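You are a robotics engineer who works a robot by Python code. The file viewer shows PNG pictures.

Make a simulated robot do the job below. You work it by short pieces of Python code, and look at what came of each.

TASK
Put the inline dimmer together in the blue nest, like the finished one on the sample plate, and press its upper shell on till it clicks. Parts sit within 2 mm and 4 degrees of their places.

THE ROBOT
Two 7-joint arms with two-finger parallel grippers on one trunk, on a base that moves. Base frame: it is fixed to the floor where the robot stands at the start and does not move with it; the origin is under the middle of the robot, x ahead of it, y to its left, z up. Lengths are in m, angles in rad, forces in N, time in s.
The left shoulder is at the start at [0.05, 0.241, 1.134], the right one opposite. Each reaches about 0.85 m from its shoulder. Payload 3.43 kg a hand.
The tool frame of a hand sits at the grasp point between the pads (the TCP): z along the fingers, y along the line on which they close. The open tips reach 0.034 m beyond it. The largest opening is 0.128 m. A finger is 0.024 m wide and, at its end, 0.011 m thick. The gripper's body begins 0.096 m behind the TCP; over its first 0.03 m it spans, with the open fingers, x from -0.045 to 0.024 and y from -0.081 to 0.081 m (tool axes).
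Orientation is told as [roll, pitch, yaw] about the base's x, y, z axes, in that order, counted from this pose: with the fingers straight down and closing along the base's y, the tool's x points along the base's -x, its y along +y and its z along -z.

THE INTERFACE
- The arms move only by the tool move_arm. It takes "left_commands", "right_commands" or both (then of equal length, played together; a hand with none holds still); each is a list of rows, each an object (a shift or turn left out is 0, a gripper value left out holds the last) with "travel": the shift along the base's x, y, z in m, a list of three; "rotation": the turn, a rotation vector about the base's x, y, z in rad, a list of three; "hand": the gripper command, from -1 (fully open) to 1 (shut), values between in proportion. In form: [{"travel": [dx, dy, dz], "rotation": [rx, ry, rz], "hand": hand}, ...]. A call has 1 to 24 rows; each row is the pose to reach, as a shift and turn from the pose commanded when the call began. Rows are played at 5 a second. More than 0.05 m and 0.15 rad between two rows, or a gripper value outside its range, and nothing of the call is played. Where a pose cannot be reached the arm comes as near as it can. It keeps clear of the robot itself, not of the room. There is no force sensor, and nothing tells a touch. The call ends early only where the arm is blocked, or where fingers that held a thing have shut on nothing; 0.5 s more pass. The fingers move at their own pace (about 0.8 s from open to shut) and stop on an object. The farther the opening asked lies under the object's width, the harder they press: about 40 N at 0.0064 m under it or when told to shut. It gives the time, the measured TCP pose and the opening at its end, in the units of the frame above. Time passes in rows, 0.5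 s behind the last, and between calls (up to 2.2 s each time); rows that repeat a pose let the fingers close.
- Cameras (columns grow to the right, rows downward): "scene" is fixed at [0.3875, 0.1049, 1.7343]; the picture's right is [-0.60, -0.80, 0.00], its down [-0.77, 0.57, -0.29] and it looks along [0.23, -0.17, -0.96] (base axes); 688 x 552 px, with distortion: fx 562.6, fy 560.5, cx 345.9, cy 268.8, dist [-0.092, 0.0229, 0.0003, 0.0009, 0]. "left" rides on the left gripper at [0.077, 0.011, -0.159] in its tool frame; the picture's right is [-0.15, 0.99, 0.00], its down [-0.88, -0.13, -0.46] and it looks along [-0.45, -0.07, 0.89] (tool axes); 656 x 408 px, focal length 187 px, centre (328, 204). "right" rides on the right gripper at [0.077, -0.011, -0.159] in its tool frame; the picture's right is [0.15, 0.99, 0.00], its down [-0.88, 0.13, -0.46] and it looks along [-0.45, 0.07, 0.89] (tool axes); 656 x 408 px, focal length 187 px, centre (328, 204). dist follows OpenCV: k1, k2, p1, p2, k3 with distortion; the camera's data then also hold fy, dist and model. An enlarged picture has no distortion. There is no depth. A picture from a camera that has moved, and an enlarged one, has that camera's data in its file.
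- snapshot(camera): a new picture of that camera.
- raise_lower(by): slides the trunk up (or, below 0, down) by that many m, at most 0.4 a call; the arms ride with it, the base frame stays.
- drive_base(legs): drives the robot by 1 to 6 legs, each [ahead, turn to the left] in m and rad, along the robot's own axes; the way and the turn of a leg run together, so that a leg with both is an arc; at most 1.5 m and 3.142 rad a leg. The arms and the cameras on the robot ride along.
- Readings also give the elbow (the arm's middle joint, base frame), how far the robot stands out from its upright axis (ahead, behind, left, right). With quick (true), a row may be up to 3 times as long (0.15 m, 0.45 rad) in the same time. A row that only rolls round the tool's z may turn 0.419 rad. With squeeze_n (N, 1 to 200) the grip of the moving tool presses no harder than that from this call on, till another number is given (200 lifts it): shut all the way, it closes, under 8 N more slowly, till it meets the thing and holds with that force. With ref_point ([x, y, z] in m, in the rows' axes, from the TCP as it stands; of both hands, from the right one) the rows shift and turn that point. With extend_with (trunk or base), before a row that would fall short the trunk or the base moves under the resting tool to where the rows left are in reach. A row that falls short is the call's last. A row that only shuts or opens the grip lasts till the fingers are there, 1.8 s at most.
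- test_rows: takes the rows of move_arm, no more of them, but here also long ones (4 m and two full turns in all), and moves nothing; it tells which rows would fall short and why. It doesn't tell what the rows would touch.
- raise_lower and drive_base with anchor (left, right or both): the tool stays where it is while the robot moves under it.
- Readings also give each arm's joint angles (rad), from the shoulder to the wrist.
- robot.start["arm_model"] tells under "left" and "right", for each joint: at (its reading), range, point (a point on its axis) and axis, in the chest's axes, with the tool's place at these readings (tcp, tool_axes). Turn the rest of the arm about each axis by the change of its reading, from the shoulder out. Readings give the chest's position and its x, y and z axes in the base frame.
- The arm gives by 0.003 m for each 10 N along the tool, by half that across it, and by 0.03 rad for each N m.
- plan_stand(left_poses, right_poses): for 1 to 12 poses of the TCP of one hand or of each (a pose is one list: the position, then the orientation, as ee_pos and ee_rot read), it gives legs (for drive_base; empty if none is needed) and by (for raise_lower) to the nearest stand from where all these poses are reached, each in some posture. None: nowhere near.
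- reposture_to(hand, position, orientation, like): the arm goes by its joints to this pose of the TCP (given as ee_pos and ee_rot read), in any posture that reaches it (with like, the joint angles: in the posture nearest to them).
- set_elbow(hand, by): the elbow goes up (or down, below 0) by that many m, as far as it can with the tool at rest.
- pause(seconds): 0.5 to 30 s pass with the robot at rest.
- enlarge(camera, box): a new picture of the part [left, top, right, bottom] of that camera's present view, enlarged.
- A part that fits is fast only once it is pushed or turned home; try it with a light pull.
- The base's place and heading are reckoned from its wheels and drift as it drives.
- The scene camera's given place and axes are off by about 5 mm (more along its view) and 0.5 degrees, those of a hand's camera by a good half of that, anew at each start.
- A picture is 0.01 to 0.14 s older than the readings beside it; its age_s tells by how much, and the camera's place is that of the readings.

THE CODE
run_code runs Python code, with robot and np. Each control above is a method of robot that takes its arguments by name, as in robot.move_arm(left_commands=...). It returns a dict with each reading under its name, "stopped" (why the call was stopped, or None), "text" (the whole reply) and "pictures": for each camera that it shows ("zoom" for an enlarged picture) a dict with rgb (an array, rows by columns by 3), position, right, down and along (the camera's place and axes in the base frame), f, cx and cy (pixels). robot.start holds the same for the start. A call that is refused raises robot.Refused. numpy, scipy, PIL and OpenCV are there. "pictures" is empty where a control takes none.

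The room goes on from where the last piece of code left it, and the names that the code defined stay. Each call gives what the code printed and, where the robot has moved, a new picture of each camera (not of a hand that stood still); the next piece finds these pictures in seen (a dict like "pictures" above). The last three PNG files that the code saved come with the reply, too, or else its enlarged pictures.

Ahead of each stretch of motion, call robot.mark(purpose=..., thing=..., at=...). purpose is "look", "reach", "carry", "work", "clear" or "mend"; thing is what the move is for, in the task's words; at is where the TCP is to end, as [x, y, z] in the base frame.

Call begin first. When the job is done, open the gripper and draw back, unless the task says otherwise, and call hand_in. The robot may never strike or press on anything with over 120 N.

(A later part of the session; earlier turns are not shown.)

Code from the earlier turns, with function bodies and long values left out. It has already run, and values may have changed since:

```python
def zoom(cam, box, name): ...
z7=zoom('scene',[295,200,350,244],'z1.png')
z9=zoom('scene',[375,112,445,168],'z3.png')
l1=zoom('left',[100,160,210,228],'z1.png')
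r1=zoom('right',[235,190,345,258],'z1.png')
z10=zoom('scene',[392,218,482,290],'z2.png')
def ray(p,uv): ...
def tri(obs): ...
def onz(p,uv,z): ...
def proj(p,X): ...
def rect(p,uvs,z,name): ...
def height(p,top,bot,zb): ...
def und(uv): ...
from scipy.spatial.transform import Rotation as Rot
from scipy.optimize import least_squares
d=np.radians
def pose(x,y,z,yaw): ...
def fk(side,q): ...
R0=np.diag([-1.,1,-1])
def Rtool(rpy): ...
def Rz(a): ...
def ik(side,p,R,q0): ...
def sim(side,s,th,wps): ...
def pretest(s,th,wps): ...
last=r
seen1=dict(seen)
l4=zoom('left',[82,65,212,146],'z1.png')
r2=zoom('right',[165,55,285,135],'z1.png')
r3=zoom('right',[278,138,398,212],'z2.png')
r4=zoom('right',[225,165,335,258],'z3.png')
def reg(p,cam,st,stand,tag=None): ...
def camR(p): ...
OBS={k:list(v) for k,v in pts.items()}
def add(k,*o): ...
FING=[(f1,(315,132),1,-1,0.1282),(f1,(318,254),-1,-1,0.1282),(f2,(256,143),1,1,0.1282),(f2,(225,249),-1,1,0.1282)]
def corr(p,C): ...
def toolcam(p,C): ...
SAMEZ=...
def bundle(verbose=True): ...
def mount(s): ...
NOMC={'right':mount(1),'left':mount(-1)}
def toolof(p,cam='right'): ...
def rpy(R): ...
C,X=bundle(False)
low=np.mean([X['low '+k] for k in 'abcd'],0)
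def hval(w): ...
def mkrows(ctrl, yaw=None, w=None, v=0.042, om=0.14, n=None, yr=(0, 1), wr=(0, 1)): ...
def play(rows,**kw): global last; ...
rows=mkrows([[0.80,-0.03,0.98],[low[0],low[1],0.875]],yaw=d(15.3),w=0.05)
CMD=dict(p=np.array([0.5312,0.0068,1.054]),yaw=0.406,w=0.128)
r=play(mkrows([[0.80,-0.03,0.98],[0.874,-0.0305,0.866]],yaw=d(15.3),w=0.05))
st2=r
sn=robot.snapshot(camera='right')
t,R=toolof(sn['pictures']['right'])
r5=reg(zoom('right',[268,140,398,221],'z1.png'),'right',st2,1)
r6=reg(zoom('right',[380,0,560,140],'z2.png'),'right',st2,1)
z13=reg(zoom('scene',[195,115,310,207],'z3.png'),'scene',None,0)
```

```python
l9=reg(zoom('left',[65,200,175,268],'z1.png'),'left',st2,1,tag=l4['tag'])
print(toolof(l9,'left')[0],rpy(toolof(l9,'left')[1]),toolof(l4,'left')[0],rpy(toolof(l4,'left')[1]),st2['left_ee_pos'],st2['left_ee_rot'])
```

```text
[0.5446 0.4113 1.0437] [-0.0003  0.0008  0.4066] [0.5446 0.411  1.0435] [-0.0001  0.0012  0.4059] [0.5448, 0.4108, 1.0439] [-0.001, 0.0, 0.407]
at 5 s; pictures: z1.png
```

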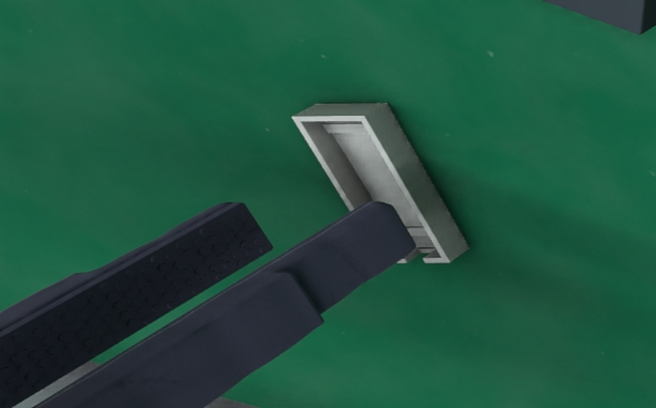

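```python
l9['tag']=('left',st2['time_s'])
add('low a',(r5,(409,61)),(l9,(366,116)));add('low b',(r5,(351,359)),(l9,(449,262)));add('low c',(r5,(235,345)));add('low d',(r5,(273,40)),(l9,(292,116)))
add('low ab',(r5,(406,51)),(l9,(388,103)));add('low db',(r5,(275,32)),(l9,(315,104)))
add('up NL',(r6,(417,215)));add('up FL',(r6,(313,310)));add('up FR',(r6,(167,95)))
add('tray NL',(r6,(498,231)));add('tray FL',(r6,(341,391)),(l9,(642,34)));add('tray screw',(r6,(423,338)));add('key FL',(r6,(62,54)))
FING+=[(r5,(191,186),1,-1,0.0489),(r5,(430,219),1,1,0.0489),(r5,(408,314),-1,1,0.0489)]
# fingertips seen from outside: (picture, uv, right-camera picture of the same moment, sx, sy, w)
EXT=[(z13,(407,256),r5,1,-1,0.0489),(z13,(351,216),r5,-1,-1,0.0489),(l9,(243,203),r5,1,-1,0.0489),(l9,(273,248),r5,-1,-1,0.0489)]
def truetool(p,C):
    t,R=toolof(p,p['cam']);e=C['pose'].get(p['tag'])
    if e is not None:
        Re=Rot.from_rotvec(e[3:]).as_matrix();t=p['tp']+Re@(t-p['tp'])+e[:3];R=Re@R
    return t,R
def bundle(verbose=True):
    names=[k for k in OBS if len(OBS[k])>1]
    pics={id(p):p for k in names for p,_ in OBS[k]}
    for e in EXT: pics[id(e[0])]=e[0];pics[id(e[2])]=e[2]
    tagp={p['tag']:p for p in pics.values() if p['cam']!='scene'};tags=sorted(tagp)
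    mean={}
    for t,p in tagp.items():
        tt,RR=toolof(p,p['cam']);mean[t]=0.4*np.r_[p['tp']-tt,Rot.from_matrix(p['tR']@RR.T).as_rotvec()]
    X0=np.array([tri(OBS[k])[0] for k in names]);n0=23+6*len(tags)
    def unpack(x): return dict(scene=x[:6],left=x[6:12],right=x[12:18],base=x[18:21],hw=x[21],dw=x[22],pose={t:x[23+6*i:29+6*i] for i,t in enumerate(tags)}),dict(zip(names,x[n0:].reshape(-1,3)))
    def tip(C,sx,sy,w): return np.array([sx*(0.011+C['hw']),sy*(w+C['dw'])/2,0.034])
    def f(x):
        C,X=unpack(x);cp={i:corr(p,C) for i,p in pics.items()};res=[]
        for k in names:
            for p,uv in OBS[k]: res.append((proj(cp[id(p)],X[k])-uv)/0.8)
        for p,uv,sx,sy,w in FING: res.append((proj(toolcam(p,C),tip(C,sx,sy,w))-uv)/2)
        for p,uv,pr,sx,sy,w in EXT:
            t,R=truetool(pr,C);res.append((proj(cp[id(p)],t+R@tip(C,sx,sy,w))-uv)/1.2)
        res+=[C['scene']/[.004,.004,.008,.007,.007,.007],C['left']/[.002,.002,.004,.004,.004,.004],C['right']/[.002,.002,.004,.004,.004,.004],C['base']/[.004,.004,.008],[C['hw']/.002,C['dw']/.001]]
        for t in tags: res.append((C['pose'][t]-mean[t])/[.0006,.0006,.0006,.0015,.0015,.0015])
        for g in SAMEZ:
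            zz=np.array([X[k][2] for k in g]);res.append((zz-zz.mean())/0.0002)
        return np.concatenate(res)
    s=least_squares(f,np.r_[np.zeros(n0),X0.ravel()],x_scale=1e-3,loss='soft_l1',f_scale=2.0,max_nfev=15)
    C,X=unpack(s.x);sd=np.sqrt(np.diag(np.linalg.inv(s.jac.T@s.jac)));Cs,Xs=unpack(sd)
    print('rms',np.sqrt(np.mean(s.fun**2)))
    for k in ('scene','left','right','base','hw','dw'): print(k,np.round(C[k]*1000,2),np.round(Cs[k]*1000,2))
    for t in tags: print(t,(C['pose'][t]*1000).round(1),'reading',(mean[t]*2500).round(1))
    print('fing',[np.round(proj(toolcam(p,C),tip(C,sx,sy,w))-uv,1).tolist() for p,uv,sx,sy,w in FING])
    print('ext',[np.round(proj(corr(p,C),truetool(pr,C)[0]+truetool(pr,C)[1]@tip(C,sx,sy,w))-uv,1).tolist() for p,uv,pr,sx,sy,w in EXT])
    if verbose:
        for k in names:
            if verbose is True or k.startswith(verbose): print(k,X[k],(Xs[k]*1000).round(1),[round(float(np.linalg.norm(proj(corr(p,C),X[k])-uv)),1) for p,uv in OBS[k]])
    return C,X
C,X=bundle(('low','pocket'))
t,R=truetool(r5,C);print('tool',t,rpy(R))
low=np.mean([X['low '+k] for k in 'abcd'],0);v=X['low b']-X['low a']+X['low c']-X['low d'];print(low,np.arctan2(v[1],v[0]),np.linalg.norm(v)/2,np.linalg.norm(X['low a']-X['low d']+X['low b']-X['low c'])/2)
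print('in tool',R.T@(low-t))
```

```text
rms 0.9412168712898563
scene [-1.21 -0.82 -1.83  1.94 -2.72 -3.48] [2.15 2.14 2.05 2.26 2.23 1.87]
left [-2.58 -1.08 -1.22  1.03  2.38 -1.86] [1.22 1.06 1.22 1.44 1.66 1.94]
right [ 0.06 -3.66  1.86 -0.35 -0.58  4.62] [0.43 0.4  0.78 1.79 1.86 1.81]
base [-0.23  0.12  3.28] [1.04 1.28 1.75]
hw 0.43 0.15
dw 2.22 0.48
('left', 0.0) [-0.9 -0.3  0.7 -0.9  0.7  1.6] reading [ 0.1  0.3  0.1 -0.9  1.7  1.4]
('left', 1.9) [ 0.3  0.2 -0.2  1.  -0.2  0. ] reading [ 0.1 -0.5  0.1 -0.3 -1.4  1.1]
('left', 5.3) [ 0.2 -0.4 -0.2  0.7  0.5  0.9] reading [ 0.2 -0.5  0.2 -0.3 -1.1  0.4]
('right', 0.0) [ 0.7  0.6  0.6  0.4 -1.3  0.1] reading [-0.4  0.5 -0.1 -1.2 -1.2  1.5]
('right', 1.9) [-1.1  0.4  0.9 -0.3  0.1 -0.8] reading [-2.  -0.5  1.3 -2.9 -0.1  0.4]
('right', 5.3) [-1.8 -2.2  0.4  0.2  0.8 -2.2] reading [-1.3 -1.7 -1.1  1.3  1.  -2.7]
fing [[0.2, 0.5], [-2.5, -3.1], [2.4, -2.1], [-0.8, 0.8], [-1.0, 1.1], [-2.3, 0.5], [-0.8, -0.1]]
ext [[-0.2, 0.4], [-0.2, -0.6], [1.7, -0.5], [1.6, -0.3]]
pocket NL [ 0.5349 -0.166   0.8211] [0.7 0.8 0.9] [0.8, 0.9, 0.4, 0.5]
pocket FL [ 0.5657 -0.1717  0.8211] [0.7 0.8 0.9] [0.3, 0.7, 0.3, 1.1]
pocket FR [ 0.5514 -0.2474  0.8211] [0.8 1.  0.9] [0.6, 0.5, 0.2, 0.4]
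pocket NR [ 0.521  -0.2417  0.8211] [0.8 1.  0.9] [0.2, 0.5, 0.8, 0.6]
low a [ 0.8298 -0.0261  0.8117] [0.8 0.8 0.8] [2.3, 0.4, 4.0, 0.6, 1.2]
low b [ 0.9027 -0.0061  0.8119] [1.  0.8 0.8] [0.3, 0.7, 0.7, 0.6]
low c [ 0.9106 -0.0347  0.8118] [1.  0.9 0.8] [0.7, 0.5, 1.0]
low d [ 0.8376 -0.0549  0.8118] [0.8 0.8 0.8] [1.1, 0.6, 0.2, 1.3, 0.2]
low ab [ 0.8294 -0.026   0.8019] [0.8 0.8 0.8] [1.2, 0.2, 1.3, 0.8, 0.5]
low db [ 0.8374 -0.0549  0.8021] [0.9 0.8 0.8] [1.1, 0.4, 1.4, 0.2, 0.7]
tool [ 0.8729 -0.0331  0.8661] [ 0.0069 -0.0029  0.2695]
[ 0.8702 -0.0305  0.8118] 0.26880524736131706 0.07569398226834896 0.02975462122968219
in tool [0.0021 0.0029 0.0543]
at 5 s; pictures: none, as the robot has not moved
```

```python
tgt=CMD['p']+[-0.003,0.0015,-0.0255]
robot.mark(purpose='reach',thing='lower shell',at=tgt.tolist())
r=play(mkrows([CMD['p']+[-0.003,0.0015,-0.01],tgt],w=0.042,n=4));st3=r
r7=reg(zoom('right',[268,135,398,230],'z1.png'),'right',st3,1)
z14=reg(zoom('scene',[205,130,295,202],'z2.png'),'scene',None,0)
l10=reg(zoom('left',[65,200,175,268],'z3.png'),'left',st3,1)
print(toolof(r7)[0],rpy(toolof(r7)[1]))
```

```text
cmd [ 0.871  -0.029   0.8405] 0.267 read [0.8712, -0.0301, 0.8395] [0.004, -0.002, 0.272] 0.0418 [1.452, 0.496, -1.517, 0.667, -1.628, 1.484, -2.834] chest [0.1589, 0.0322, 1.1344]
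[ 0.872  -0.0293  0.8394] [ 0.0057 -0.0021  0.2705]
at 7 s; pictures: scene, right, z1.png, z2.png, z3.png
```

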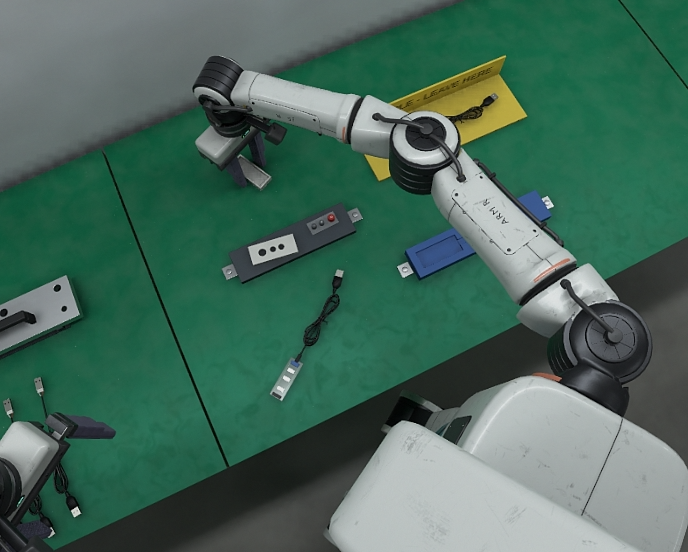

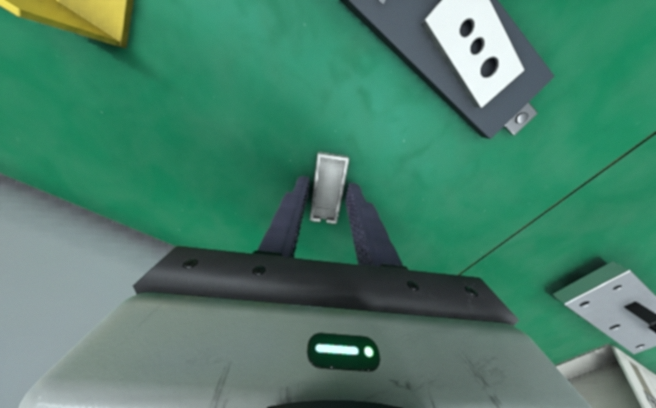

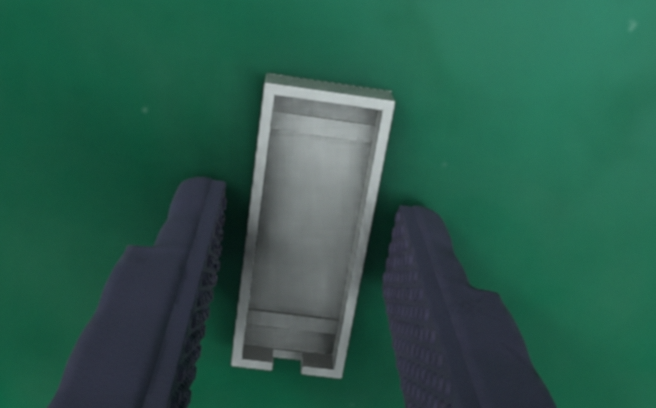

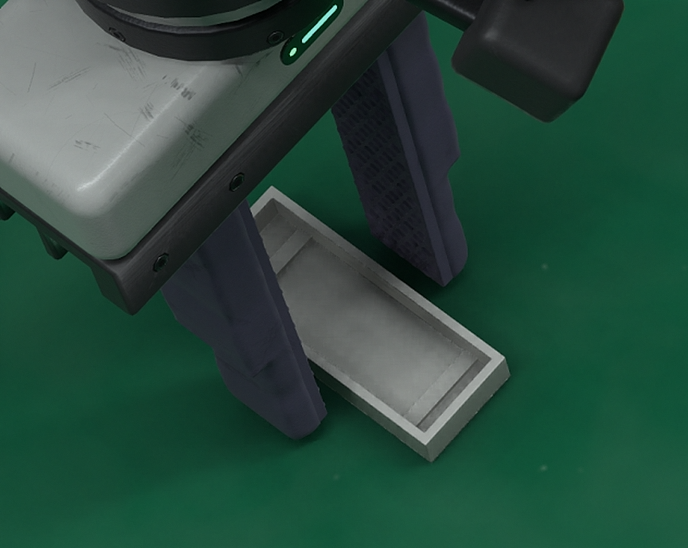

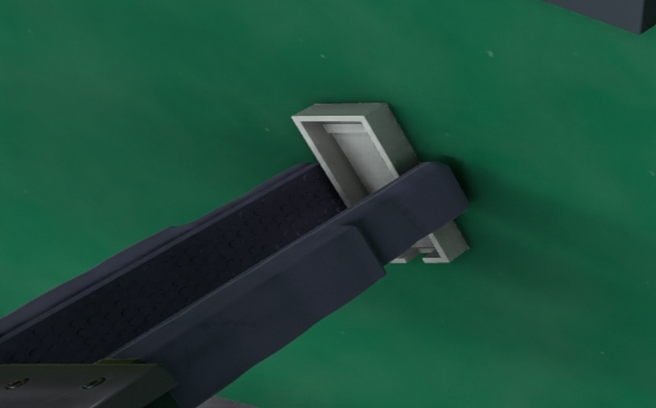

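```python
def fixleft(p):
    for k in ('position','right','down','along','cam','stand','tp','tR','tag'): p[k]=l4[k]
    return p
fixleft(l9);fixleft(l10)
add('low a',(r7,(395,101)));add('low b',(r7,(342,378)));add('low c',(r7,(231,365)));add('low d',(r7,(264,82)));add('low ab',(r7,(392,91)));add('low db',(r7,(266,73)))
OBS['low a']=[o for o in OBS['low a'] if o[0] is not r4]
FING+=[(r7,(226,182),1,-1,0.0418),(r7,(399,206),1,1,0.0418)]
EXT+=[(z14,(445,287),r7,1,-1,0.0418),(z14,(372,234),r7,-1,-1,0.0418),(l10,(318,163),r7,1,-1,0.0418)]
C,X=bundle(('low','pocket','nest'))
t,R=truetool(r7,C);print('tool',t,rpy(R))
low=np.mean([X['low '+k] for k in 'abcd'],0);print('in tool',R.T@(low-t))
def depth(p,top,uv):
    hs=np.linspace(-0.03,0.03,1201);q=corr(p,C);e=[np.linalg.norm(proj(q,top+[0,0,h])-uv) for h in hs];i=np.argmin(e);return round(hs[i]*1000,2),round(e[i],1)
print(depth(l1,X['pocket FR'],(236,248)),depth(z10,X['pocket FR'],(473,134)),depth(r2,X['pocket FR'],(198,155)),depth(r2,X['pocket NR'],(237,77)))
```

```text
rms 1.1411972166775841
scene [-1.24 -0.75 -2.19  2.06 -2.81 -4.  ] [2.11 2.12 1.78 2.17 2.14 1.71]
left [-2.26 -1.08 -1.91  0.86  2.64 -1.99] [1.1  1.04 1.16 1.47 1.76 1.97]
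right [-0.02 -3.56  2.13 -0.04 -0.28  5.05] [0.4  0.38 0.63 1.73 1.72 1.74]
base [-0.13 -0.29  3.67] [1.01 1.29 1.81]
hw 0.58 0.12
dw 2.15 0.39
('left', 0.0) [-0.8 -0.5  0.3 -0.7  1.   1.8] reading [ 0.1  0.3  0.1 -0.9  1.7  1.4]
('left', 1.9) [ 0.3  0.1 -0.   1.8 -0.   0.6] reading [ 0.1 -0.5  0.1 -0.3 -1.4  1.1]
('right', 0.0) [ 0.7  0.7  0.7  0.4 -1.4  0.2] reading [-0.4  0.5 -0.1 -1.2 -1.2  1.5]
('right', 1.9) [-1.1  0.3  1.2 -0.5  0.4 -0.2] reading [-2.  -0.5  1.3 -2.9 -0.1  0.4]
('right', 5.3) [-1.6 -2.2  0.3  0.3  0.8 -2.3] reading [-1.3 -1.7 -1.1  1.3  1.  -2.7]
('right', 6.5) [-1.  -1.   0.3 -0.5  0.1 -0.2] reading [-0.8 -0.8  0.1 -1.7 -0.4  1.5]
fing [[-0.1, -0.6], [-2.7, -2.5], [2.9, -3.3], [-0.7, 1.2], [-0.9, 0.2], [-2.1, -0.5], [-0.9, 0.2], [-1.3, 0.1], [0.3, -0.2]]
ext [[0.7, 0.6], [0.0, -0.9], [0.7, 0.6], [1.1, 1.2], [-1.0, -0.7], [1.1, 0.2], [5.0, 1.2]]
nest screw [ 0.5553 -0.1419  0.8078] [0.6 0.7 0.7] [1.4, 0.8, 0.6, 1.2, 0.3]
nest top near-left [ 0.5256 -0.1508  0.8209] [0.6 0.7 0.7] [1.1, 0.7, 0.7, 1.2]
nest top far-left [ 0.5801 -0.161   0.8209] [0.6 0.7 0.7] [1.0, 0.6, 1.1, 1.1, 0.5]
nest bot near-left [ 0.5258 -0.1509  0.8015] [0.6 0.7 0.7] [1.0, 0.9, 0.6, 1.3, 0.7]
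pocket NL [ 0.5351 -0.166   0.821 ] [0.6 0.7 0.7] [0.9, 0.8, 0.4, 0.5]
pocket FL [ 0.5659 -0.1718  0.821 ] [0.6 0.7 0.7] [0.2, 0.8, 0.3, 1.2]
pocket FR [ 0.5517 -0.2475  0.8209] [0.7 0.8 0.7] [0.7, 0.5, 0.2, 0.5]
pocket NR [ 0.5212 -0.2419  0.8209] [0.7 0.8 0.7] [0.2, 0.6, 0.8, 0.7]
nest bot far-left [ 0.5801 -0.1609  0.8016] [0.6 0.7 0.7] [1.0, 0.2, 0.8, 0.4]
low a [ 0.83   -0.0261  0.8115] [0.5 0.5 0.6] [2.0, 0.9, 0.6, 1.8, 0.5]
low b [ 0.9029 -0.0059  0.8117] [0.6 0.6 0.6] [0.2, 1.2, 0.7, 1.6, 1.1]
low c [ 0.9111 -0.0346  0.8114] [0.7 0.6 0.7] [0.8, 0.8, 0.6, 0.1]
low d [ 0.8379 -0.0549  0.8115] [0.6 0.6 0.6] [1.7, 1.3, 0.0, 0.9, 1.5, 1.0]
low ab [ 0.8297 -0.0258  0.8016] [0.6 0.5 0.6] [1.3, 0.7, 1.4, 0.7, 1.2, 0.5]
low db [ 0.8378 -0.0548  0.8017] [0.6 0.6 0.7] [1.5, 0.9, 1.2, 0.3, 1.2, 0.8]
tool [ 0.871  -0.0303  0.8397] [ 0.0053 -0.0019  0.2703]
in tool [ 0.0006 -0.      0.0282]
(np.float64(-3.4), np.float64(0.4)) (np.float64(-5.0), np.float64(0.7)) (np.float64(-4.7), np.float64(0.7)) (np.float64(-4.65), np.float64(1.9))
at 7 s; pictures: none, as the robot has not moved
```

```python
def grip(force,dz=0.0):
    rows=[dict(travel=[0,0,dz],rotation=[0,0,0],hand=1.0)]
    if dz: rows=[dict(travel=[0,0,dz],rotation=[0,0,0],hand=hval(CMD['w']-0.005))]+rows
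    return play(rows,squeeze_n=force)
r=grip(20,0.0013)
pk=np.mean([X['pocket '+k] for k in ('NL','FL','FR','NR')],0)
v=X['pocket FR']-X['pocket FL']+X['pocket NR']-X['pocket NL'];pyaw=np.arctan2(v[1],v[0]);print(pk,np.degrees(pyaw))
r8=reg(zoom('right',[268,135,398,230],'z1.png'),'right',r,1)
if 0.025<r['right_grip_width']<0.031:
    tgt=np.array([pk[0],pk[1],0.869])
    rows=mkrows([CMD['p']+[0,0,0.09],[0.75,-0.09,0.92],[pk[0],pk[1],0.94],tgt],yaw=pyaw,yr=(0.08,0.9))
    tr=robot.test_rows(right_commands=rows)['text'];print(len(rows),tr)
    if 'every row' in tr:
        robot.mark(purpose='carry',thing='lower shell',at=[pk[0],pk[1],0.856])
        st4=play(rows)
        r9=reg(zoom('right',[263,130,403,240],'z2.png'),'right',st4,1)
        z15=reg(zoom('scene',[392,218,482,290],'z3.png'),'scene',None,0)
        print(toolof(r9)[0],rpy(toolof(r9)[1]))
```

```text
cmd [ 0.871  -0.029   0.8418] 0.267 read [0.8708, -0.0308, 0.8409] [0.004, -0.002, 0.272] 0.029 [1.456, 0.497, -1.517, 0.672, -1.63, 1.487, -2.831] chest [0.1589, 0.0322, 1.1344]
[ 0.5434 -0.2068  0.8209] -100.523615404327
18 every row is in reach
cmd [ 0.5434 -0.2068  0.869 ] -1.7545 read [0.5447, -0.2062, 0.8682] [-0.003, 0.003, -1.753] 0.029 [1.452, 1.731, -1.587, 2.433, -1.658, 1.468, -0.276] chest [0.1589, 0.0322, 1.1342]
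[ 0.5461 -0.205   0.8681] [-0.0039  0.0016 -1.754 ]
at 12 s; pictures: scene, right, z1.png, z2.png, z3.png
```

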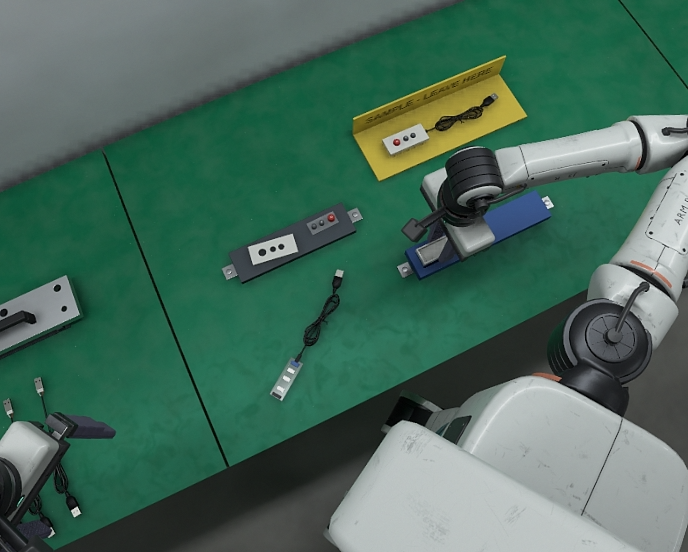

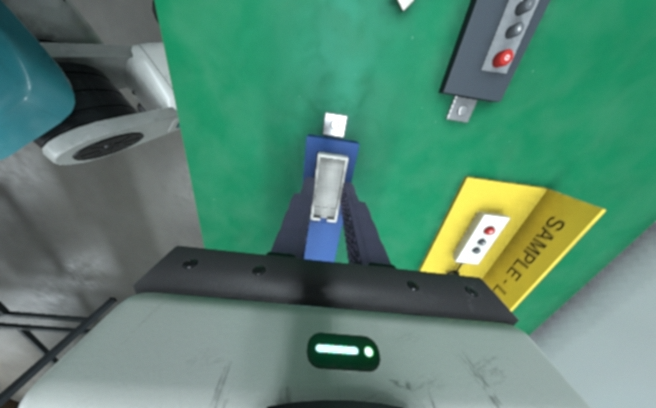

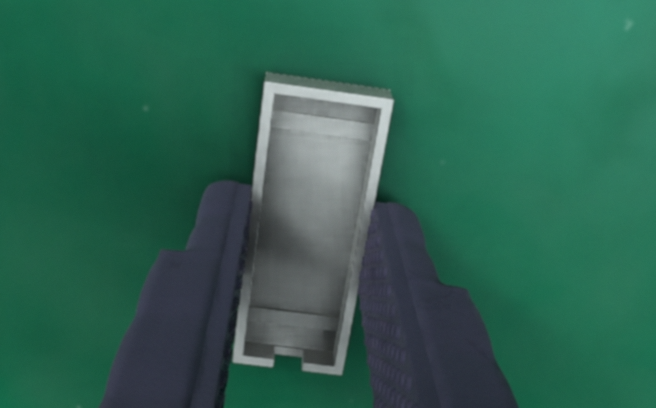

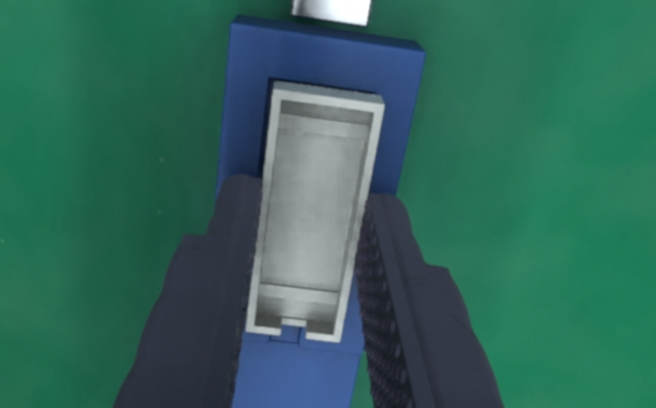

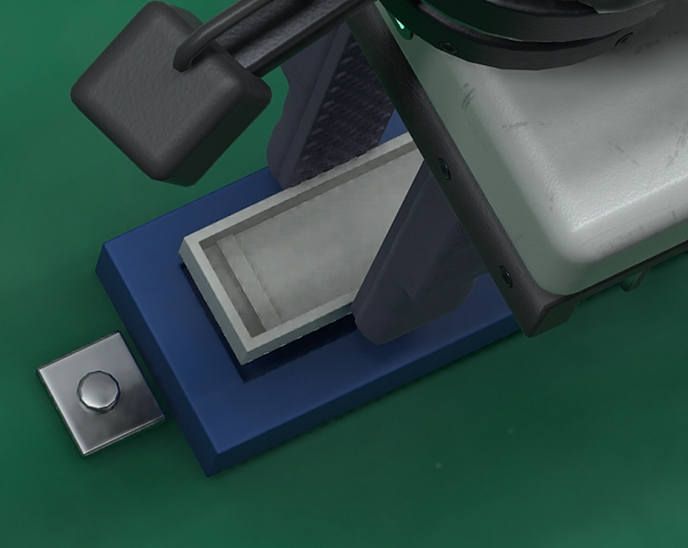

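```python
r10=reg(zoom('right',[278,108,388,176],'z1.png'),'right',st4,1)
r11=reg(zoom('right',[410,40,560,133],'z2.png'),'right',st4,1)
r12=reg(zoom('right',[420,190,550,271],'z3.png'),'right',st4,1)
```

```text
at 12 s; pictures: z1.png, z2.png, z3.png
```

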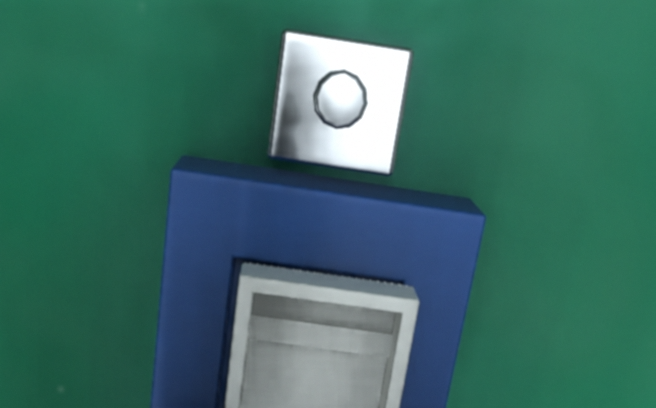

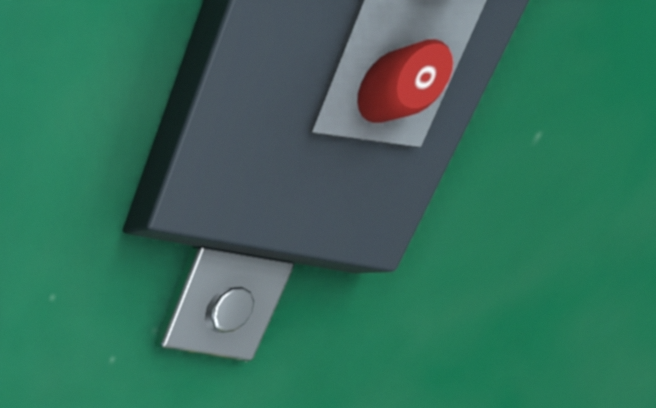

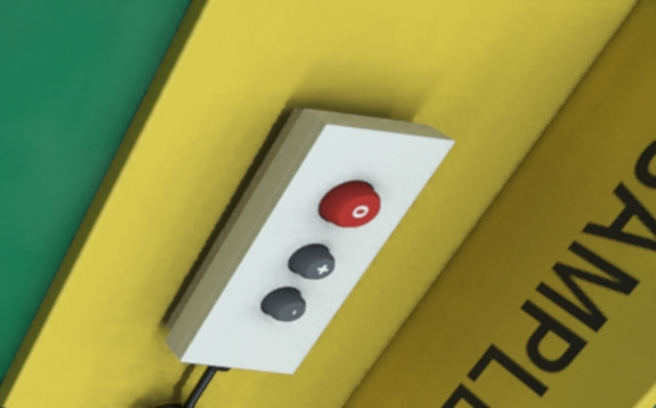

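```python
add('nest screw',(r10,(340,100)));add('nest top near-left',(r10,(172,170)));add('nest top far-left',(r10,(486,216)))
add('nest bot near-left',(r10,(182,155)));add('nest bot far-left',(r10,(469,198)));add('pocket NL',(r10,(233,257)));add('pocket FL',(r10,(405,282)))
add('tray NR',(r11,(148,229)));add('tray FR',(r11,(396,271)));add('tray screw2',(r11,(233,308)));add('key NR',(r11,(312,132)));add('key FR',(r11,(420,147)),(z7,(471,139)));add('key red',(r11,(425.5,77)))
add('samp NL',(z9,(157,416)),(r12,(326,124)));add('samp FL',(z9,(76,271)),(r12,(454,141)));add('samp FR',(z9,(445,113)),(r12,(293,374)));add('samp NR',(z9,(528,254)),(r12,(181,361)))
add('samp NLb',(z9,(155,436)),(r12,(303,109)));add('samp red',(z9,(216,289)),(r12,(360.5,211.5)));add('samp plus',(z9,(303.5,249)),(r12,(323,270)));add('samp minus',(z9,(373,218)),(r12,(294,312)))
add('chan N',(r9,(268,339)),(z10,(570,180)),(r2,(180,72)),(l1,(176,202)));add('chan F',(r9,(298,344)),(z10,(548,143)),(r2,(166,98)),(l1,(180,226)))
add('h1 a',(r10,(419,301)),(z15,(184,238)),(r9,(385,104)));add('h1 d',(r10,(239,276)),(z15,(247,350)),(r9,(272,89)))
add('h1 ab',(r10,(413,287)),(z15,(178,251)));add('h1 db',(r10,(242,263)),(z15,(242,364)))
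C,X=bundle(('h1','pocket','samp','key','chan'))
def nestframe():
    global pk,pyaw
    pk=np.mean([X['pocket '+k] for k in ('NL','FL','FR','NR')],0)
    v=X['pocket FR']-X['pocket FL']+X['pocket NR']-X['pocket NL'];pyaw=np.arctan2(v[1],v[0]);print('nest',pk,np.degrees(pyaw))
def N(P): return (np.array(P)-pk)@Rz(pyaw)*1000
def Wn(P): return np.array(P)/1000@Rz(pyaw).T+pk
nestframe()
for k in X:
    if k.startswith(('h1','pocket','chan','nest')): print(k,N(X[k]).round(2))
zt=(X['h1 a'][2]+X['h1 d'][2])/2
print([N(onz(corr(r9,C),uv,zt)).round(2) for uv in [(339,342),(246,331)]])
t,R=truetool(r9,C);print('tool',t,rpy(R),N(t+R@[0,0,0.034]))
```

```text
rms 2.3726237044847625
scene [-0.26 -2.68 -1.25 -0.49 -3.48 -1.08] [2.04 2.12 1.61 2.17 2.09 1.56]
left [-1.82 -1.28 -0.79 -0.19  0.91 -1.11] [1.09 1.03 1.09 1.47 1.68 1.86]
right [-0.44 -4.06  0.9  -2.91  1.72  6.26] [0.39 0.36 0.7  1.65 1.69 1.59]
base [-0.77  0.34  2.23] [0.95 1.21 1.78]
hw 0.61 0.12
dw 2.84 0.42
('left', 0.0) [-0.8 -0.2  0.5 -0.3  0.4  1.5] reading [ 0.1  0.3  0.1 -0.9  1.7  1.4]
('left', 1.9) [ 0.2 -0.5 -0.4  1.  -0.5  0. ] reading [ 0.1 -0.5  0.1 -0.3 -1.4  1.1]
('right', 0.0) [ 0.4  0.6  0.1  0.3 -0.5  0.1] reading [-0.4  0.5 -0.1 -1.2 -1.2  1.5]
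('right', 1.9) [-1.2 -0.2  0.2 -0.5  0.7 -1.6] reading [-2.  -0.5  1.3 -2.9 -0.1  0.4]
('right', 5.3) [-2.3 -2.4 -0.3 -0.   0.4 -2.2] reading [-1.3 -1.7 -1.1  1.3  1.  -2.7]
('right', 6.5) [-1.6 -1.3 -0.3 -0.3  0.1 -0.1] reading [-0.8 -0.8  0.1 -1.7 -0.4  1.5]
('right', 11.8) [-1.4 -0.8  3.4 -4.1 -3.1 -0.2] reading [-1.4 -1.2  0.1  1.3 -1.2  1. ]
fing [[-0.3, -0.0], [-2.8, -2.3], [2.4, -3.6], [-1.2, 0.4], [-2.0, 0.3], [-1.3, -0.3], [-0.1, -0.1], [-2.3, 0.2], [1.0, -0.0]]
ext [[-0.0, 0.4], [-1.1, -1.2], [4.5, -0.4], [4.9, 0.3], [-1.5, -1.1], [0.1, -0.3], [8.1, 0.2]]
pocket NL [ 0.5344 -0.1661  0.8207] [0.5 0.5 0.8] [1.8, 0.8, 0.9, 0.6, 1.7]
pocket FL [ 0.5654 -0.1719  0.8206] [0.5 0.5 0.8] [2.3, 1.0, 0.4, 1.8, 2.8]
pocket FR [ 0.5506 -0.2472  0.8207] [0.6 0.6 0.8] [0.5, 0.8, 0.6, 0.3]
pocket NR [ 0.5202 -0.2415  0.8207] [0.6 0.6 0.8] [0.8, 0.6, 1.3, 0.3]
key NR [ 0.6905 -0.0997  0.8164] [0.6 0.5 0.8] [4.1, 1.3, 7.3]
key NL [ 0.6988 -0.0493  0.8142] [0.6 0.4 0.8] [0.7, 0.8, 2.1]
key FL [ 0.722  -0.0529  0.8153] [0.6 0.4 0.8] [0.5, 0.5, 1.3, 0.9]
key red [ 0.7034 -0.0927  0.8261] [0.6 0.5 1. ] [4.3, 3.8, 7.9]
key plus [ 0.7062 -0.0747  0.8244] [0.6 0.5 0.8] [0.2, 0.3]
key minus [ 0.7086 -0.0601  0.8241] [0.6 0.5 0.8] [0.3, 0.4]
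key FR [ 0.7103 -0.1036  0.8235] [1.8 0.7 2.7] [2.8, 10.4]
samp NL [ 0.7338 -0.2479  0.8333] [1.6 1.4 2.3] [5.7, 3.1]
samp FL [ 0.7678 -0.255   0.832 ] [1.2 1.  1.7] [4.3, 1.7]
samp FR [ 0.7546 -0.3337  0.8312] [1.7 1.7 2.3] [5.3, 3.7]
samp NR [ 0.7214 -0.3272  0.8309] [1.2 1.3 2.1] [3.2, 2.8]
samp NLb [ 0.7332 -0.2477  0.8265] [1.7 1.5 2.6] [6.1, 3.4]
samp red [ 0.747  -0.2718  0.8371] [1.2 1.1 1.7] [3.9, 1.5]
samp plus [ 0.7445 -0.2907  0.8367] [1.  0.9 1.6] [1.2, 2.1]
samp minus [ 0.7428 -0.3061  0.8357] [1.1 1.  1.8] [2.1, 3.5]
chan N [ 0.5286 -0.2572  0.818 ] [0.6 0.7 1. ] [3.9, 2.7, 1.6, 2.4]
chan F [ 0.5382 -0.258   0.8209] [0.6 0.7 1.1] [3.1, 3.5, 1.3, 1.5]
h1 a [ 0.5715 -0.1821  0.7951] [ 2.9  6.4 26.2] [2.0, 14.0, 1.2]
h1 d [ 0.5358 -0.1694  0.8224] [ 1.2  4.1 18.7] [1.7, 17.5, 1.7]
h1 ab [ 0.5708 -0.1799  0.7924] [ 3.7  8.1 34.3] [3.6, 11.9]
h1 db [ 0.5373 -0.1696  0.8109] [ 1.2  3.6 16.9] [9.4, 11.1]
nest [ 0.5426 -0.2067  0.8207] -100.92548450927349
nest screw [-66.16  -0.46 -12.59]
nest top near-left [-51.53 -28.07  -0.13]
nest top far-left [-51.88  27.46   0.27]
nest bot near-left [-51.73 -27.92 -18.99]
pocket NL [-38.32 -15.77  -0.01]
pocket FL [-38.41  15.77  -0.05]
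pocket FR [38.26 15.47  0.03]
pocket NR [ 38.46 -15.47   0.03]
nest bot far-left [-52.1   27.43 -18.68]
chan N [52.27 -4.16 -2.71]
chan F [51.28  5.36  0.24]
h1 a [-29.62  23.69 -25.59]
h1 d [-35.27 -13.8    1.67]
h1 ab [-31.61  22.62 -28.25]
h1 db [-35.42 -12.22  -9.75]
[array([ 57.18,  22.07, -11.96]), array([ 57.48, -12.92, -11.96])]
tool [ 0.5446 -0.2058  0.8715] [-0.0001 -0.0019 -1.7541] [-1.1648  1.7865 16.8009]
at 12 s; pictures: none, as the robot has not moved
```

```python
H1={k:OBS.pop(k) for k in list(OBS) if k.startswith('h1')}
def bundle(verbose=True):
    names=[k for k in OBS if len(OBS[k])>1]
    pics={id(p):p for k in names for p,_ in OBS[k]}
    for e in EXT: pics[id(e[0])]=e[0];pics[id(e[2])]=e[2]
    tagp={p['tag']:p for p in pics.values() if p['cam']!='scene'};tags=sorted(tagp)
    mean={}
    for t,p in tagp.items():
        tt,RR=toolof(p,p['cam']);mean[t]=np.r_[p['tp']-tt,Rot.from_matrix(p['tR']@RR.T).as_rotvec()]
    X0=np.array([tri([(corr(p,C),uv) for p,uv in OBS[k]])[0] for k in names]);n0=23+6*len(tags)
    def unpack(x): return dict(scene=x[:6],left=x[6:12],right=x[12:18],base=x[18:21],hw=x[21],dw=x[22],pose={t:x[23+6*i:29+6*i] for i,t in enumerate(tags)}),dict(zip(names,x[n0:].reshape(-1,3)))
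    def tip(C,sx,sy,w): return np.array([sx*(0.011+C['hw']),sy*(w+C['dw'])/2,0.034])
    byp={i:([j for j,k in enumerate(names) for p,uv in OBS[k] if id(p)==i],np.array([uv for k in names for p,uv in OBS[k] if id(p)==i],float)) for i in pics}
    def f(x):
        C,X=unpack(x);cp={i:corr(p,C) for i,p in pics.items()};res=[];XX=x[n0:].reshape(-1,3)
        for i,(js,uv) in byp.items():
            if js: res.append((proj(cp[i],XX[js])-uv).ravel()/0.8)
        for p,uv,sx,sy,w in FING: res.append((proj(toolcam(p,C),tip(C,sx,sy,w))-uv)/2)
        for p,uv,pr,sx,sy,w in EXT:
            t,R=truetool(pr,C);res.append((proj(cp[id(p)],t+R@tip(C,sx,sy,w))-uv)/1.5)
        res+=[C['scene']/[.004,.004,.008,.007,.007,.007],C['left']/[.002,.002,.004,.004,.004,.004],C['right']/[.002,.002,.004,.004,.004,.004],C['base']/[.004,.004,.008],[C['hw']/.002,C['dw']/.001]]
        for t in tags: res.append((C['pose'][t]-mean[t]*[.9,.9,.9,.6,.6,.6])/[.0004,.0004,.0004,.0012,.0012,.0012])
        for g in SAMEZ:
            zz=np.array([X[k][2] for k in g]);res.append((zz-zz.mean())/0.0002)
        return np.concatenate(res)
    x=np.r_[np.zeros(n0),X0.ravel()]
    for it in range(4):
        r0=f(x)
        if it<2: J=np.array([(f(x+1e-6*np.eye(len(x))[i])-r0)/1e-6 for i in range(len(x))]).T
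        w=np.ones(len(r0)) if it<2 else 1/np.sqrt(np.maximum(1,np.abs(r0)/2))
        A=(J*w[:,None]);x=x-np.linalg.solve(A.T@A,A.T@(r0*w))
    Cn,Xn=unpack(x);sd=np.sqrt(np.diag(np.linalg.inv(J.T@J)));Cs,Xs=unpack(sd)
    print('rms',np.sqrt(np.mean(f(x)**2)))
    for k in ('scene','left','right','base','hw','dw'): print(k,np.round(Cn[k]*1000,2),np.round(Cs[k]*1000,2))
    for t in tags[-4:]: print(t,(Cn['pose'][t]*1000).round(1),'reading',(mean[t]*1000).round(1))
    if verbose:
        for k in names:
            if verbose is True or k.startswith(verbose): print(k,Xn[k],(Xs[k]*1000).round(1),[round(float(np.linalg.norm(proj(corr(p,Cn),Xn[k])-uv)),1) for p,uv in OBS[k]])
    return Cn,Xn
EXT=[e for e in EXT if e[0] is not l10]
SAMEZ+=[['samp NL','samp FL','samp FR','samp NR'],['key NL','key NR','key FL','key FR']]
C,X=bundle(('pocket','samp','key','chan','low'))
nestframe()
for k in X:
    if k.startswith(('pocket','chan','nest')): print(k,N(X[k]).round(2))
t,R=truetool(r9,C);print('tool',t,rpy(R),N(t+R@[0,0,0.034]))
Ll=np.linalg.norm(X['low b']-X['low a']+X['low c']-X['low d'])/2;Wl=np.linalg.norm(X['low a']-X['low d']+X['low b']-X['low c'])/2;Hl=(X['low a']-X['low ab']+X['low d']-X['low db'])[2]/2;print(Ll,Wl,Hl)
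def fitpose(obs,x0,sig):
    # obs: (picture, uv, point in object frame mm); pose in the nest frame (mm, rotvec)
    cps=[corr(p,C) for p,_,_ in obs];x0=np.array(x0,float)
    def f(x):
        Ro=Rot.from_rotvec(x[3:]).as_matrix()
        return np.concatenate([proj(q,Wn(Ro@np.array(P,float)+x[:3]))-uv for q,(p,uv,P) in zip(cps,obs)]+[(x-x0)/sig])
    s=least_squares(f,x0,x_scale=[1,1,1,.01,.01,.01]);print('pose',s.x[:3].round(2),np.degrees(s.x[3:]).round(2),'res',s.fun[:-6].round(1));return s.x
a,b,h=Ll*500,Wl*500,Hl*1000
PP={'h1 a':(-a,b,h),'h1 d':(-a,-b,h),'h1 ab':(-a,b,0),'h1 db':(-a,-b,0)}
obs=[(p,uv,PP[k]) for k in H1 for p,uv in H1[k]]+[(r9,(339,342),(a,b,h)),(r9,(246,331),(a,-b,h))]
z0=N(t+R@[0,0,0.0393])[2];print(z0)
fitpose(obs,[0,0,z0,0,0,0],[5,5,.5,.005,.01,.05]);
fitpose([o for o in obs if o[0] is z15],[0,0,z0,0,0,0],[5,5,.1,.005,.01,.01]);
```

```text
rms 0.8699341732913638
scene [ 1.02 -2.14 -3.19  0.09 -5.05 -4.74] [1.51 1.71 0.97 1.73 1.51 1.01]
left [-1.69 -1.14 -2.59  1.56  5.68 -1.06] [0.74 0.77 0.76 1.2  1.34 1.42]
right [-0.78 -4.07  2.44 -2.18  2.96  6.03] [0.28 0.27 0.43 1.15 1.18 1.13]
base [-1.03 -2.62  5.1 ] [0.62 0.91 1.4 ]
hw 0.53 0.12
dw 1.68 0.32
('right', 1.9) [-1.9 -0.3  1.2 -1.7  0.3  0.5] reading [-2.  -0.5  1.3 -2.9 -0.1  0.4]
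('right', 5.3) [-1.4 -1.9 -0.8  0.7  1.1 -1.3] reading [-1.3 -1.7 -1.1  1.3  1.  -2.7]
('right', 6.5) [-0.8 -0.6 -0.5 -1.  -0.1  0.3] reading [-0.8 -0.8  0.1 -1.7 -0.4  1.5]
('right', 11.8) [-0.9 -1.3  0.2  0.2 -0.2  0.1] reading [-1.4 -1.2  0.1  1.3 -1.2  1. ]
pocket NL [ 0.5349 -0.1666  0.8191] [0.3 0.3 0.5] [1.1, 1.1, 0.5, 0.7, 0.4]
pocket FL [ 0.5658 -0.1723  0.8191] [0.3 0.3 0.6] [0.1, 0.8, 0.2, 1.4, 0.5]
pocket FR [ 0.5515 -0.248   0.819 ] [0.4 0.4 0.6] [0.5, 0.3, 0.0, 0.7]
pocket NR [ 0.521  -0.2425  0.8191] [0.4 0.4 0.6] [0.0, 0.4, 0.9, 0.9]
low a [ 0.8304 -0.0257  0.8098] [0.3 0.3 0.5] [2.0, 0.8, 0.6, 1.6, 0.8]
low b [ 0.9035 -0.0054  0.8101] [0.4 0.3 0.5] [0.1, 1.4, 0.5, 1.6, 1.1]
low c [ 0.9116 -0.0342  0.8099] [0.4 0.3 0.5] [0.7, 0.8, 0.3, 0.4]
low d [ 0.8383 -0.0546  0.8098] [0.3 0.3 0.5] [1.7, 1.3, 0.1, 1.0, 1.4, 1.0]
low ab [ 0.8301 -0.0254  0.8   ] [0.3 0.3 0.5] [1.2, 0.8, 1.3, 0.6, 1.2, 0.5]
low db [ 0.8382 -0.0545  0.8001] [0.3 0.3 0.5] [1.5, 0.9, 1.3, 0.3, 1.2, 0.8]
key NR [ 0.6917 -0.1005  0.813 ] [0.3 0.3 0.5] [0.3, 1.0, 0.6]
key NL [ 0.6996 -0.049   0.8128] [0.3 0.3 0.5] [0.7, 1.2, 1.5]
key FL [ 0.7232 -0.0526  0.813 ] [0.3 0.2 0.5] [0.3, 0.2, 1.0, 0.1]
key red [ 0.7047 -0.0935  0.8224] [0.3 0.3 0.5] [0.7, 1.2, 0.5]
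key plus [ 0.7074 -0.0745  0.8223] [0.3 0.3 0.6] [0.1, 0.3]
key minus [ 0.7097 -0.0599  0.822 ] [0.3 0.3 0.6] [0.3, 0.7]
key FR [ 0.7153 -0.1041  0.8131] [0.3 0.3 0.5] [0.6, 0.5]
samp NL [ 0.7409 -0.2533  0.8204] [0.5 0.5 0.8] [0.4, 0.5]
samp FL [ 0.7747 -0.2597  0.8205] [0.5 0.5 0.8] [0.1, 0.1]
samp FR [ 0.7597 -0.3381  0.8205] [0.6 0.6 0.8] [0.4, 0.6]
samp NR [ 0.726  -0.3319  0.8204] [0.5 0.6 0.8] [0.2, 0.3]
samp NLb [ 0.7409 -0.2535  0.8124] [0.5 0.5 0.9] [0.1, 0.1]
samp red [ 0.7537 -0.2769  0.8255] [0.5 0.5 0.8] [0.0, 0.1]
samp plus [ 0.7505 -0.2956  0.8255] [0.6 0.5 0.9] [0.2, 0.2]
samp minus [ 0.7482 -0.3107  0.8248] [0.6 0.6 0.9] [0.2, 0.2]
chan N [ 0.5294 -0.2579  0.8163] [0.4 0.5 0.7] [2.9, 1.3, 1.6, 2.4]
chan F [ 0.5388 -0.2583  0.8197] [0.4 0.5 0.7] [1.7, 1.0, 1.1, 0.7]
nest [ 0.5433 -0.2073  0.8191] -100.53214956344904
nest screw [-66.16  -0.28 -13.05]
nest top near-left [-51.79 -27.87  -0.12]
nest top far-left [-51.94  27.68   0.08]
nest bot near-left [-51.92 -27.84 -19.29]
pocket NL [-38.56 -15.7    0.05]
pocket FL [-38.59  15.7    0.01]
pocket FR [38.52 15.53 -0.04]
pocket NR [ 38.62 -15.53  -0.02]
nest bot far-left [-52.12  27.49 -19.15]
chan N [52.21 -4.46 -2.75]
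chan F [50.96  4.85  0.63]
tool [ 0.5452 -0.2063  0.8683] [-0.0038  0.0018 -1.7538] [-1.4125  1.5077 15.2553]
0.07597095439835745 0.029918791581404612 0.009776853069183633
9.955307185693485
pose [-1.94  1.42  9.72] [-0.07  0.53  0.4 ] res [ 0.  -0.5  0.1 -1.2 -0.4  0.6  0.2 -0.5  0.9  1.2  0.8  0.1  0.5 -0.4  0.7 -0.1 -0.2 -0.4 -0.1  0.4  0.8  0.5 -0.5  0.6]
pose [-1.93  1.52  9.95] [-0.08 -0.01  0.42] res [-0.5 -1.2  0.4  1.2  0.5 -0.2 -0.3  0.2]
at 12 s; pictures: none, as the robot has not moved
```

```python
def nudge(dn,rot=(0,0,0),n=2,w=None,lead=True,**kw):
    # shift (mm) and turn (deg) in the nest's axes; the sideways part leads the descent
    dw=Rz(pyaw)@np.array(dn,float)/1000;rv=Rz(pyaw)@d(np.array(rot,float));rows=[]
    for i in range(1,n+1):
        s=i/n;sl=min(1,s*1.5) if lead else s
        rows.append(dict(travel=[dw[0]*sl,dw[1]*sl,dw[2]*s],rotation=(rv*sl).tolist(),hand=hval(CMD['w'] if w is None else w)))
    return play(rows,**kw)
st5=nudge([1.65,-0.85,-8.0],(0,0,-0.35))
r13=reg(zoom('right',[263,130,403,240],'z1.png'),'right',st5,1)
r14=reg(zoom('right',[278,108,388,176],'z2.png'),'right',st5,1)
z16=reg(zoom('scene',[392,218,482,290],'z3.png'),'scene',None,0)
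```

```text
cmd [ 0.5423 -0.2083  0.861 ] -1.7606 read [0.5437, -0.2075, 0.8606] [0.003, -0.002, -1.758] 0.029 [1.431, 1.737, -1.604, 2.44, -1.689, 1.443, -0.265] chest [0.1589, 0.0322, 1.1342]
at 13 s; pictures: scene, right, z1.png, z2.png, z3.png
```

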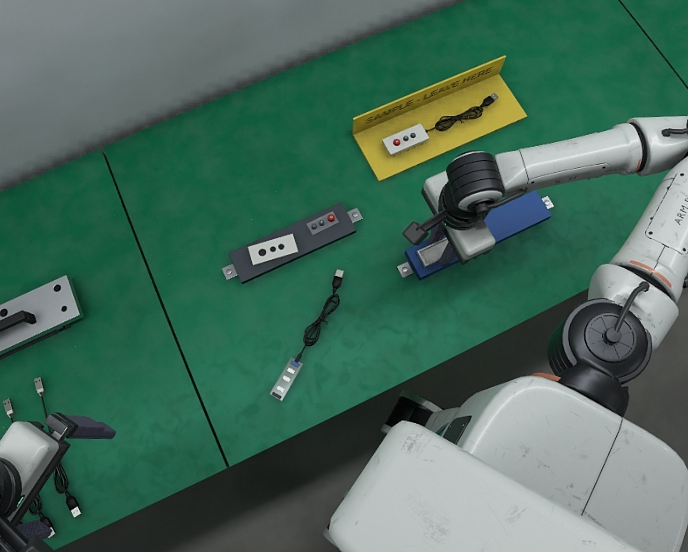

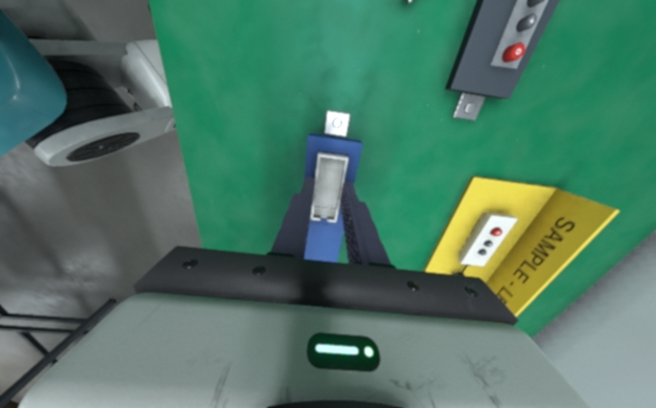

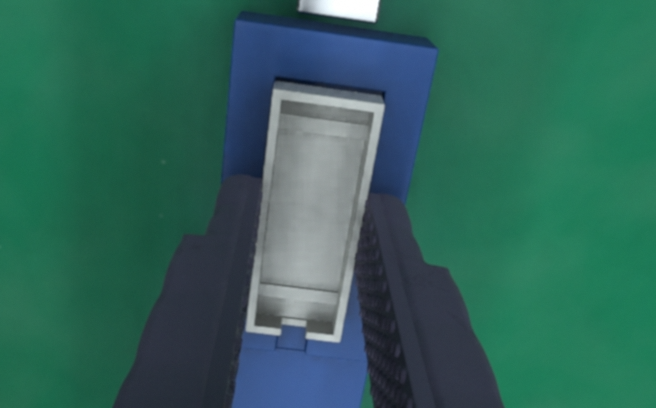

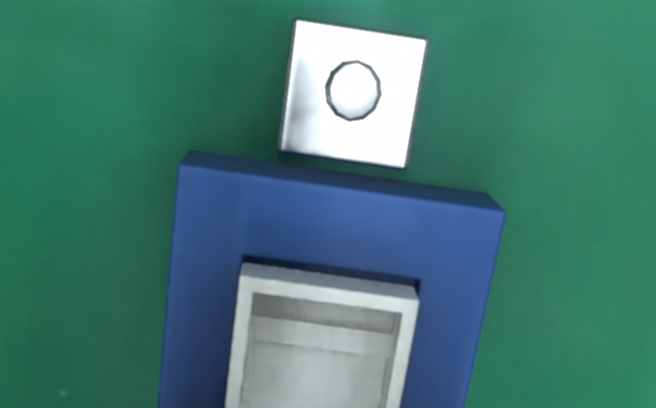

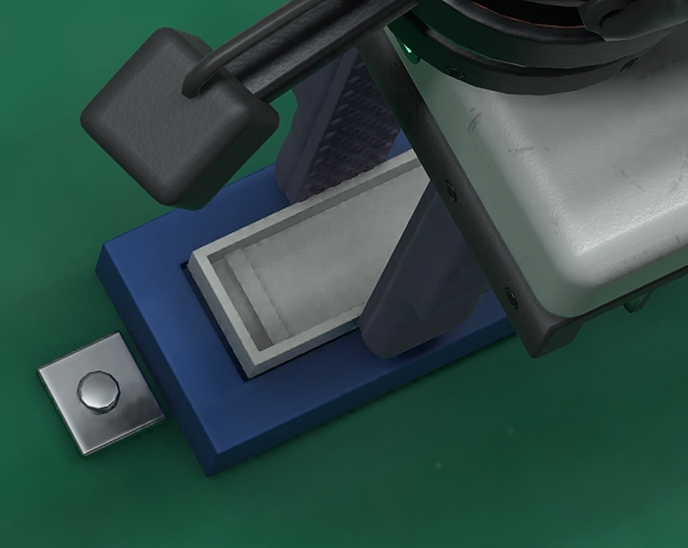

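```python
def locate(obs):
    # pose of the right hand from known static points; obs: (picture, uv, world point)
    p=obs[0][0];tt,RR=toolof(p);m=np.r_[p['tp']-tt,Rot.from_matrix(p['tR']@RR.T).as_rotvec()]*[.9,.9,.9,.6,.6,.6]
    def f(e):
        C['pose'][p['tag']]=e
        return np.concatenate([(proj(corr(q,C),P)-uv)/0.8 for q,uv,P in obs]+[(e-m)/[.0004,.0004,.0004,.0012,.0012,.0012]])
    s=least_squares(f,m,x_scale=1e-3);f(s.x);t,R=truetool(p,C);print('located',t,rpy(R),'tips',N(t+R@[0,0,.034]).round(2),'res',s.fun.round(1));return t,R
t,R=locate([(r14,(353,91),X['nest screw']),(r14,(179,165),X['nest top near-left']),(r14,(505,211),X['nest top far-left']),(r14,(189,149),X['nest bot near-left']),(r14,(487,193),X['nest bot far-left']),(r14,(243,255),X['pocket NL']),(r14,(420,280),X['pocket FL'])])
obs=[(r14,(419,301),(-a,b,h)),(r14,(239,276),(-a,-b,h)),(r14,(413,287),(-a,b,0)),(r14,(242,263),(-a,-b,0)),(r13,(339,342),(a,b,h)),(r13,(246,331),(a,-b,h)),
(z16,(192,250),(-a,b,h)),(z16,(255,364),(-a,-b,h)),(z16,(187,264),(-a,b,0)),(z16,(249,378),(-a,-b,0))]
z0=N(t+R@[0,0,0.0394])[2];print(z0)
fitpose(obs,[0,0,z0,0,0,0],[5,5,.4,.005,.01,.05]);
fitpose(obs[6:],[0,0,z0,0,0,0],[5,5,.1,.005,.01,.01]);
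print([N(onz(corr(r13,C),uv,pk[2]-0.002)).round(2) for uv in [(275,348),(306,352)]])
```

```text
located [ 0.5426 -0.2079  0.8607] [ 0.002  -0.0022 -1.7579] tips [ 0.72 -0.5   7.6 ] res [-0.6 -0.2  0.2 -0.8  0.1  0.8 -0.4  0.7 -0.7 -0.3 -0.8  0.   1.1  0.2 -2.7 -1.1  0.4 -0.2  0.6  0.3]
2.1982031780994893
pose [ 0.2  -0.6   2.11] [-0.    0.5   0.08] res [ 0.4 -0.1  0.5 -0.2  0.6 -0.3 -0.2 -0.4  0.5  0.3 -0.7  0.5  0.6  0.5  0.4  0.6  0.2  0.4  0.4 -0.5]
pose [ 0.22 -0.51  2.2 ] [-0.02  0.1   0.02] res [ 0.2  0.3 -0.2  0.4  0.   0.1  0.  -0.8]
[array([52.12, -5.01, -2.  ]), array([52.3 ,  5.68, -2.  ])]
at 13 s; pictures: none, as the robot has not moved
```

```python
dw=Rz(pyaw)@np.array([-0.2,0.55,0])/1000
rows=[dict(travel=[dw[0],dw[1],z],rotation=[0,0,0],hand=1.0) for z in (-0.0008,-0.004,-0.007)]
st6=play(rows)
r15=reg(zoom('right',[263,130,403,240],'z1.png'),'right',st6,1)
r16=reg(zoom('right',[278,108,388,176],'z2.png'),'right',st6,1)
z17=reg(zoom('scene',[392,218,482,290],'z3.png'),'scene',None,0)
```

```text
cmd [ 0.5429 -0.2082  0.854 ] -1.7606 read [0.5432, -0.2081, 0.857] [0.004, -0.002, -1.758] 0.029 [1.421, 1.733, -1.613, 2.435, -1.703, 1.429, -0.267] chest [0.1584, 0.0327, 1.1344]
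at 13 s; pictures: scene, right, z1.png, z2.png, z3.png
```

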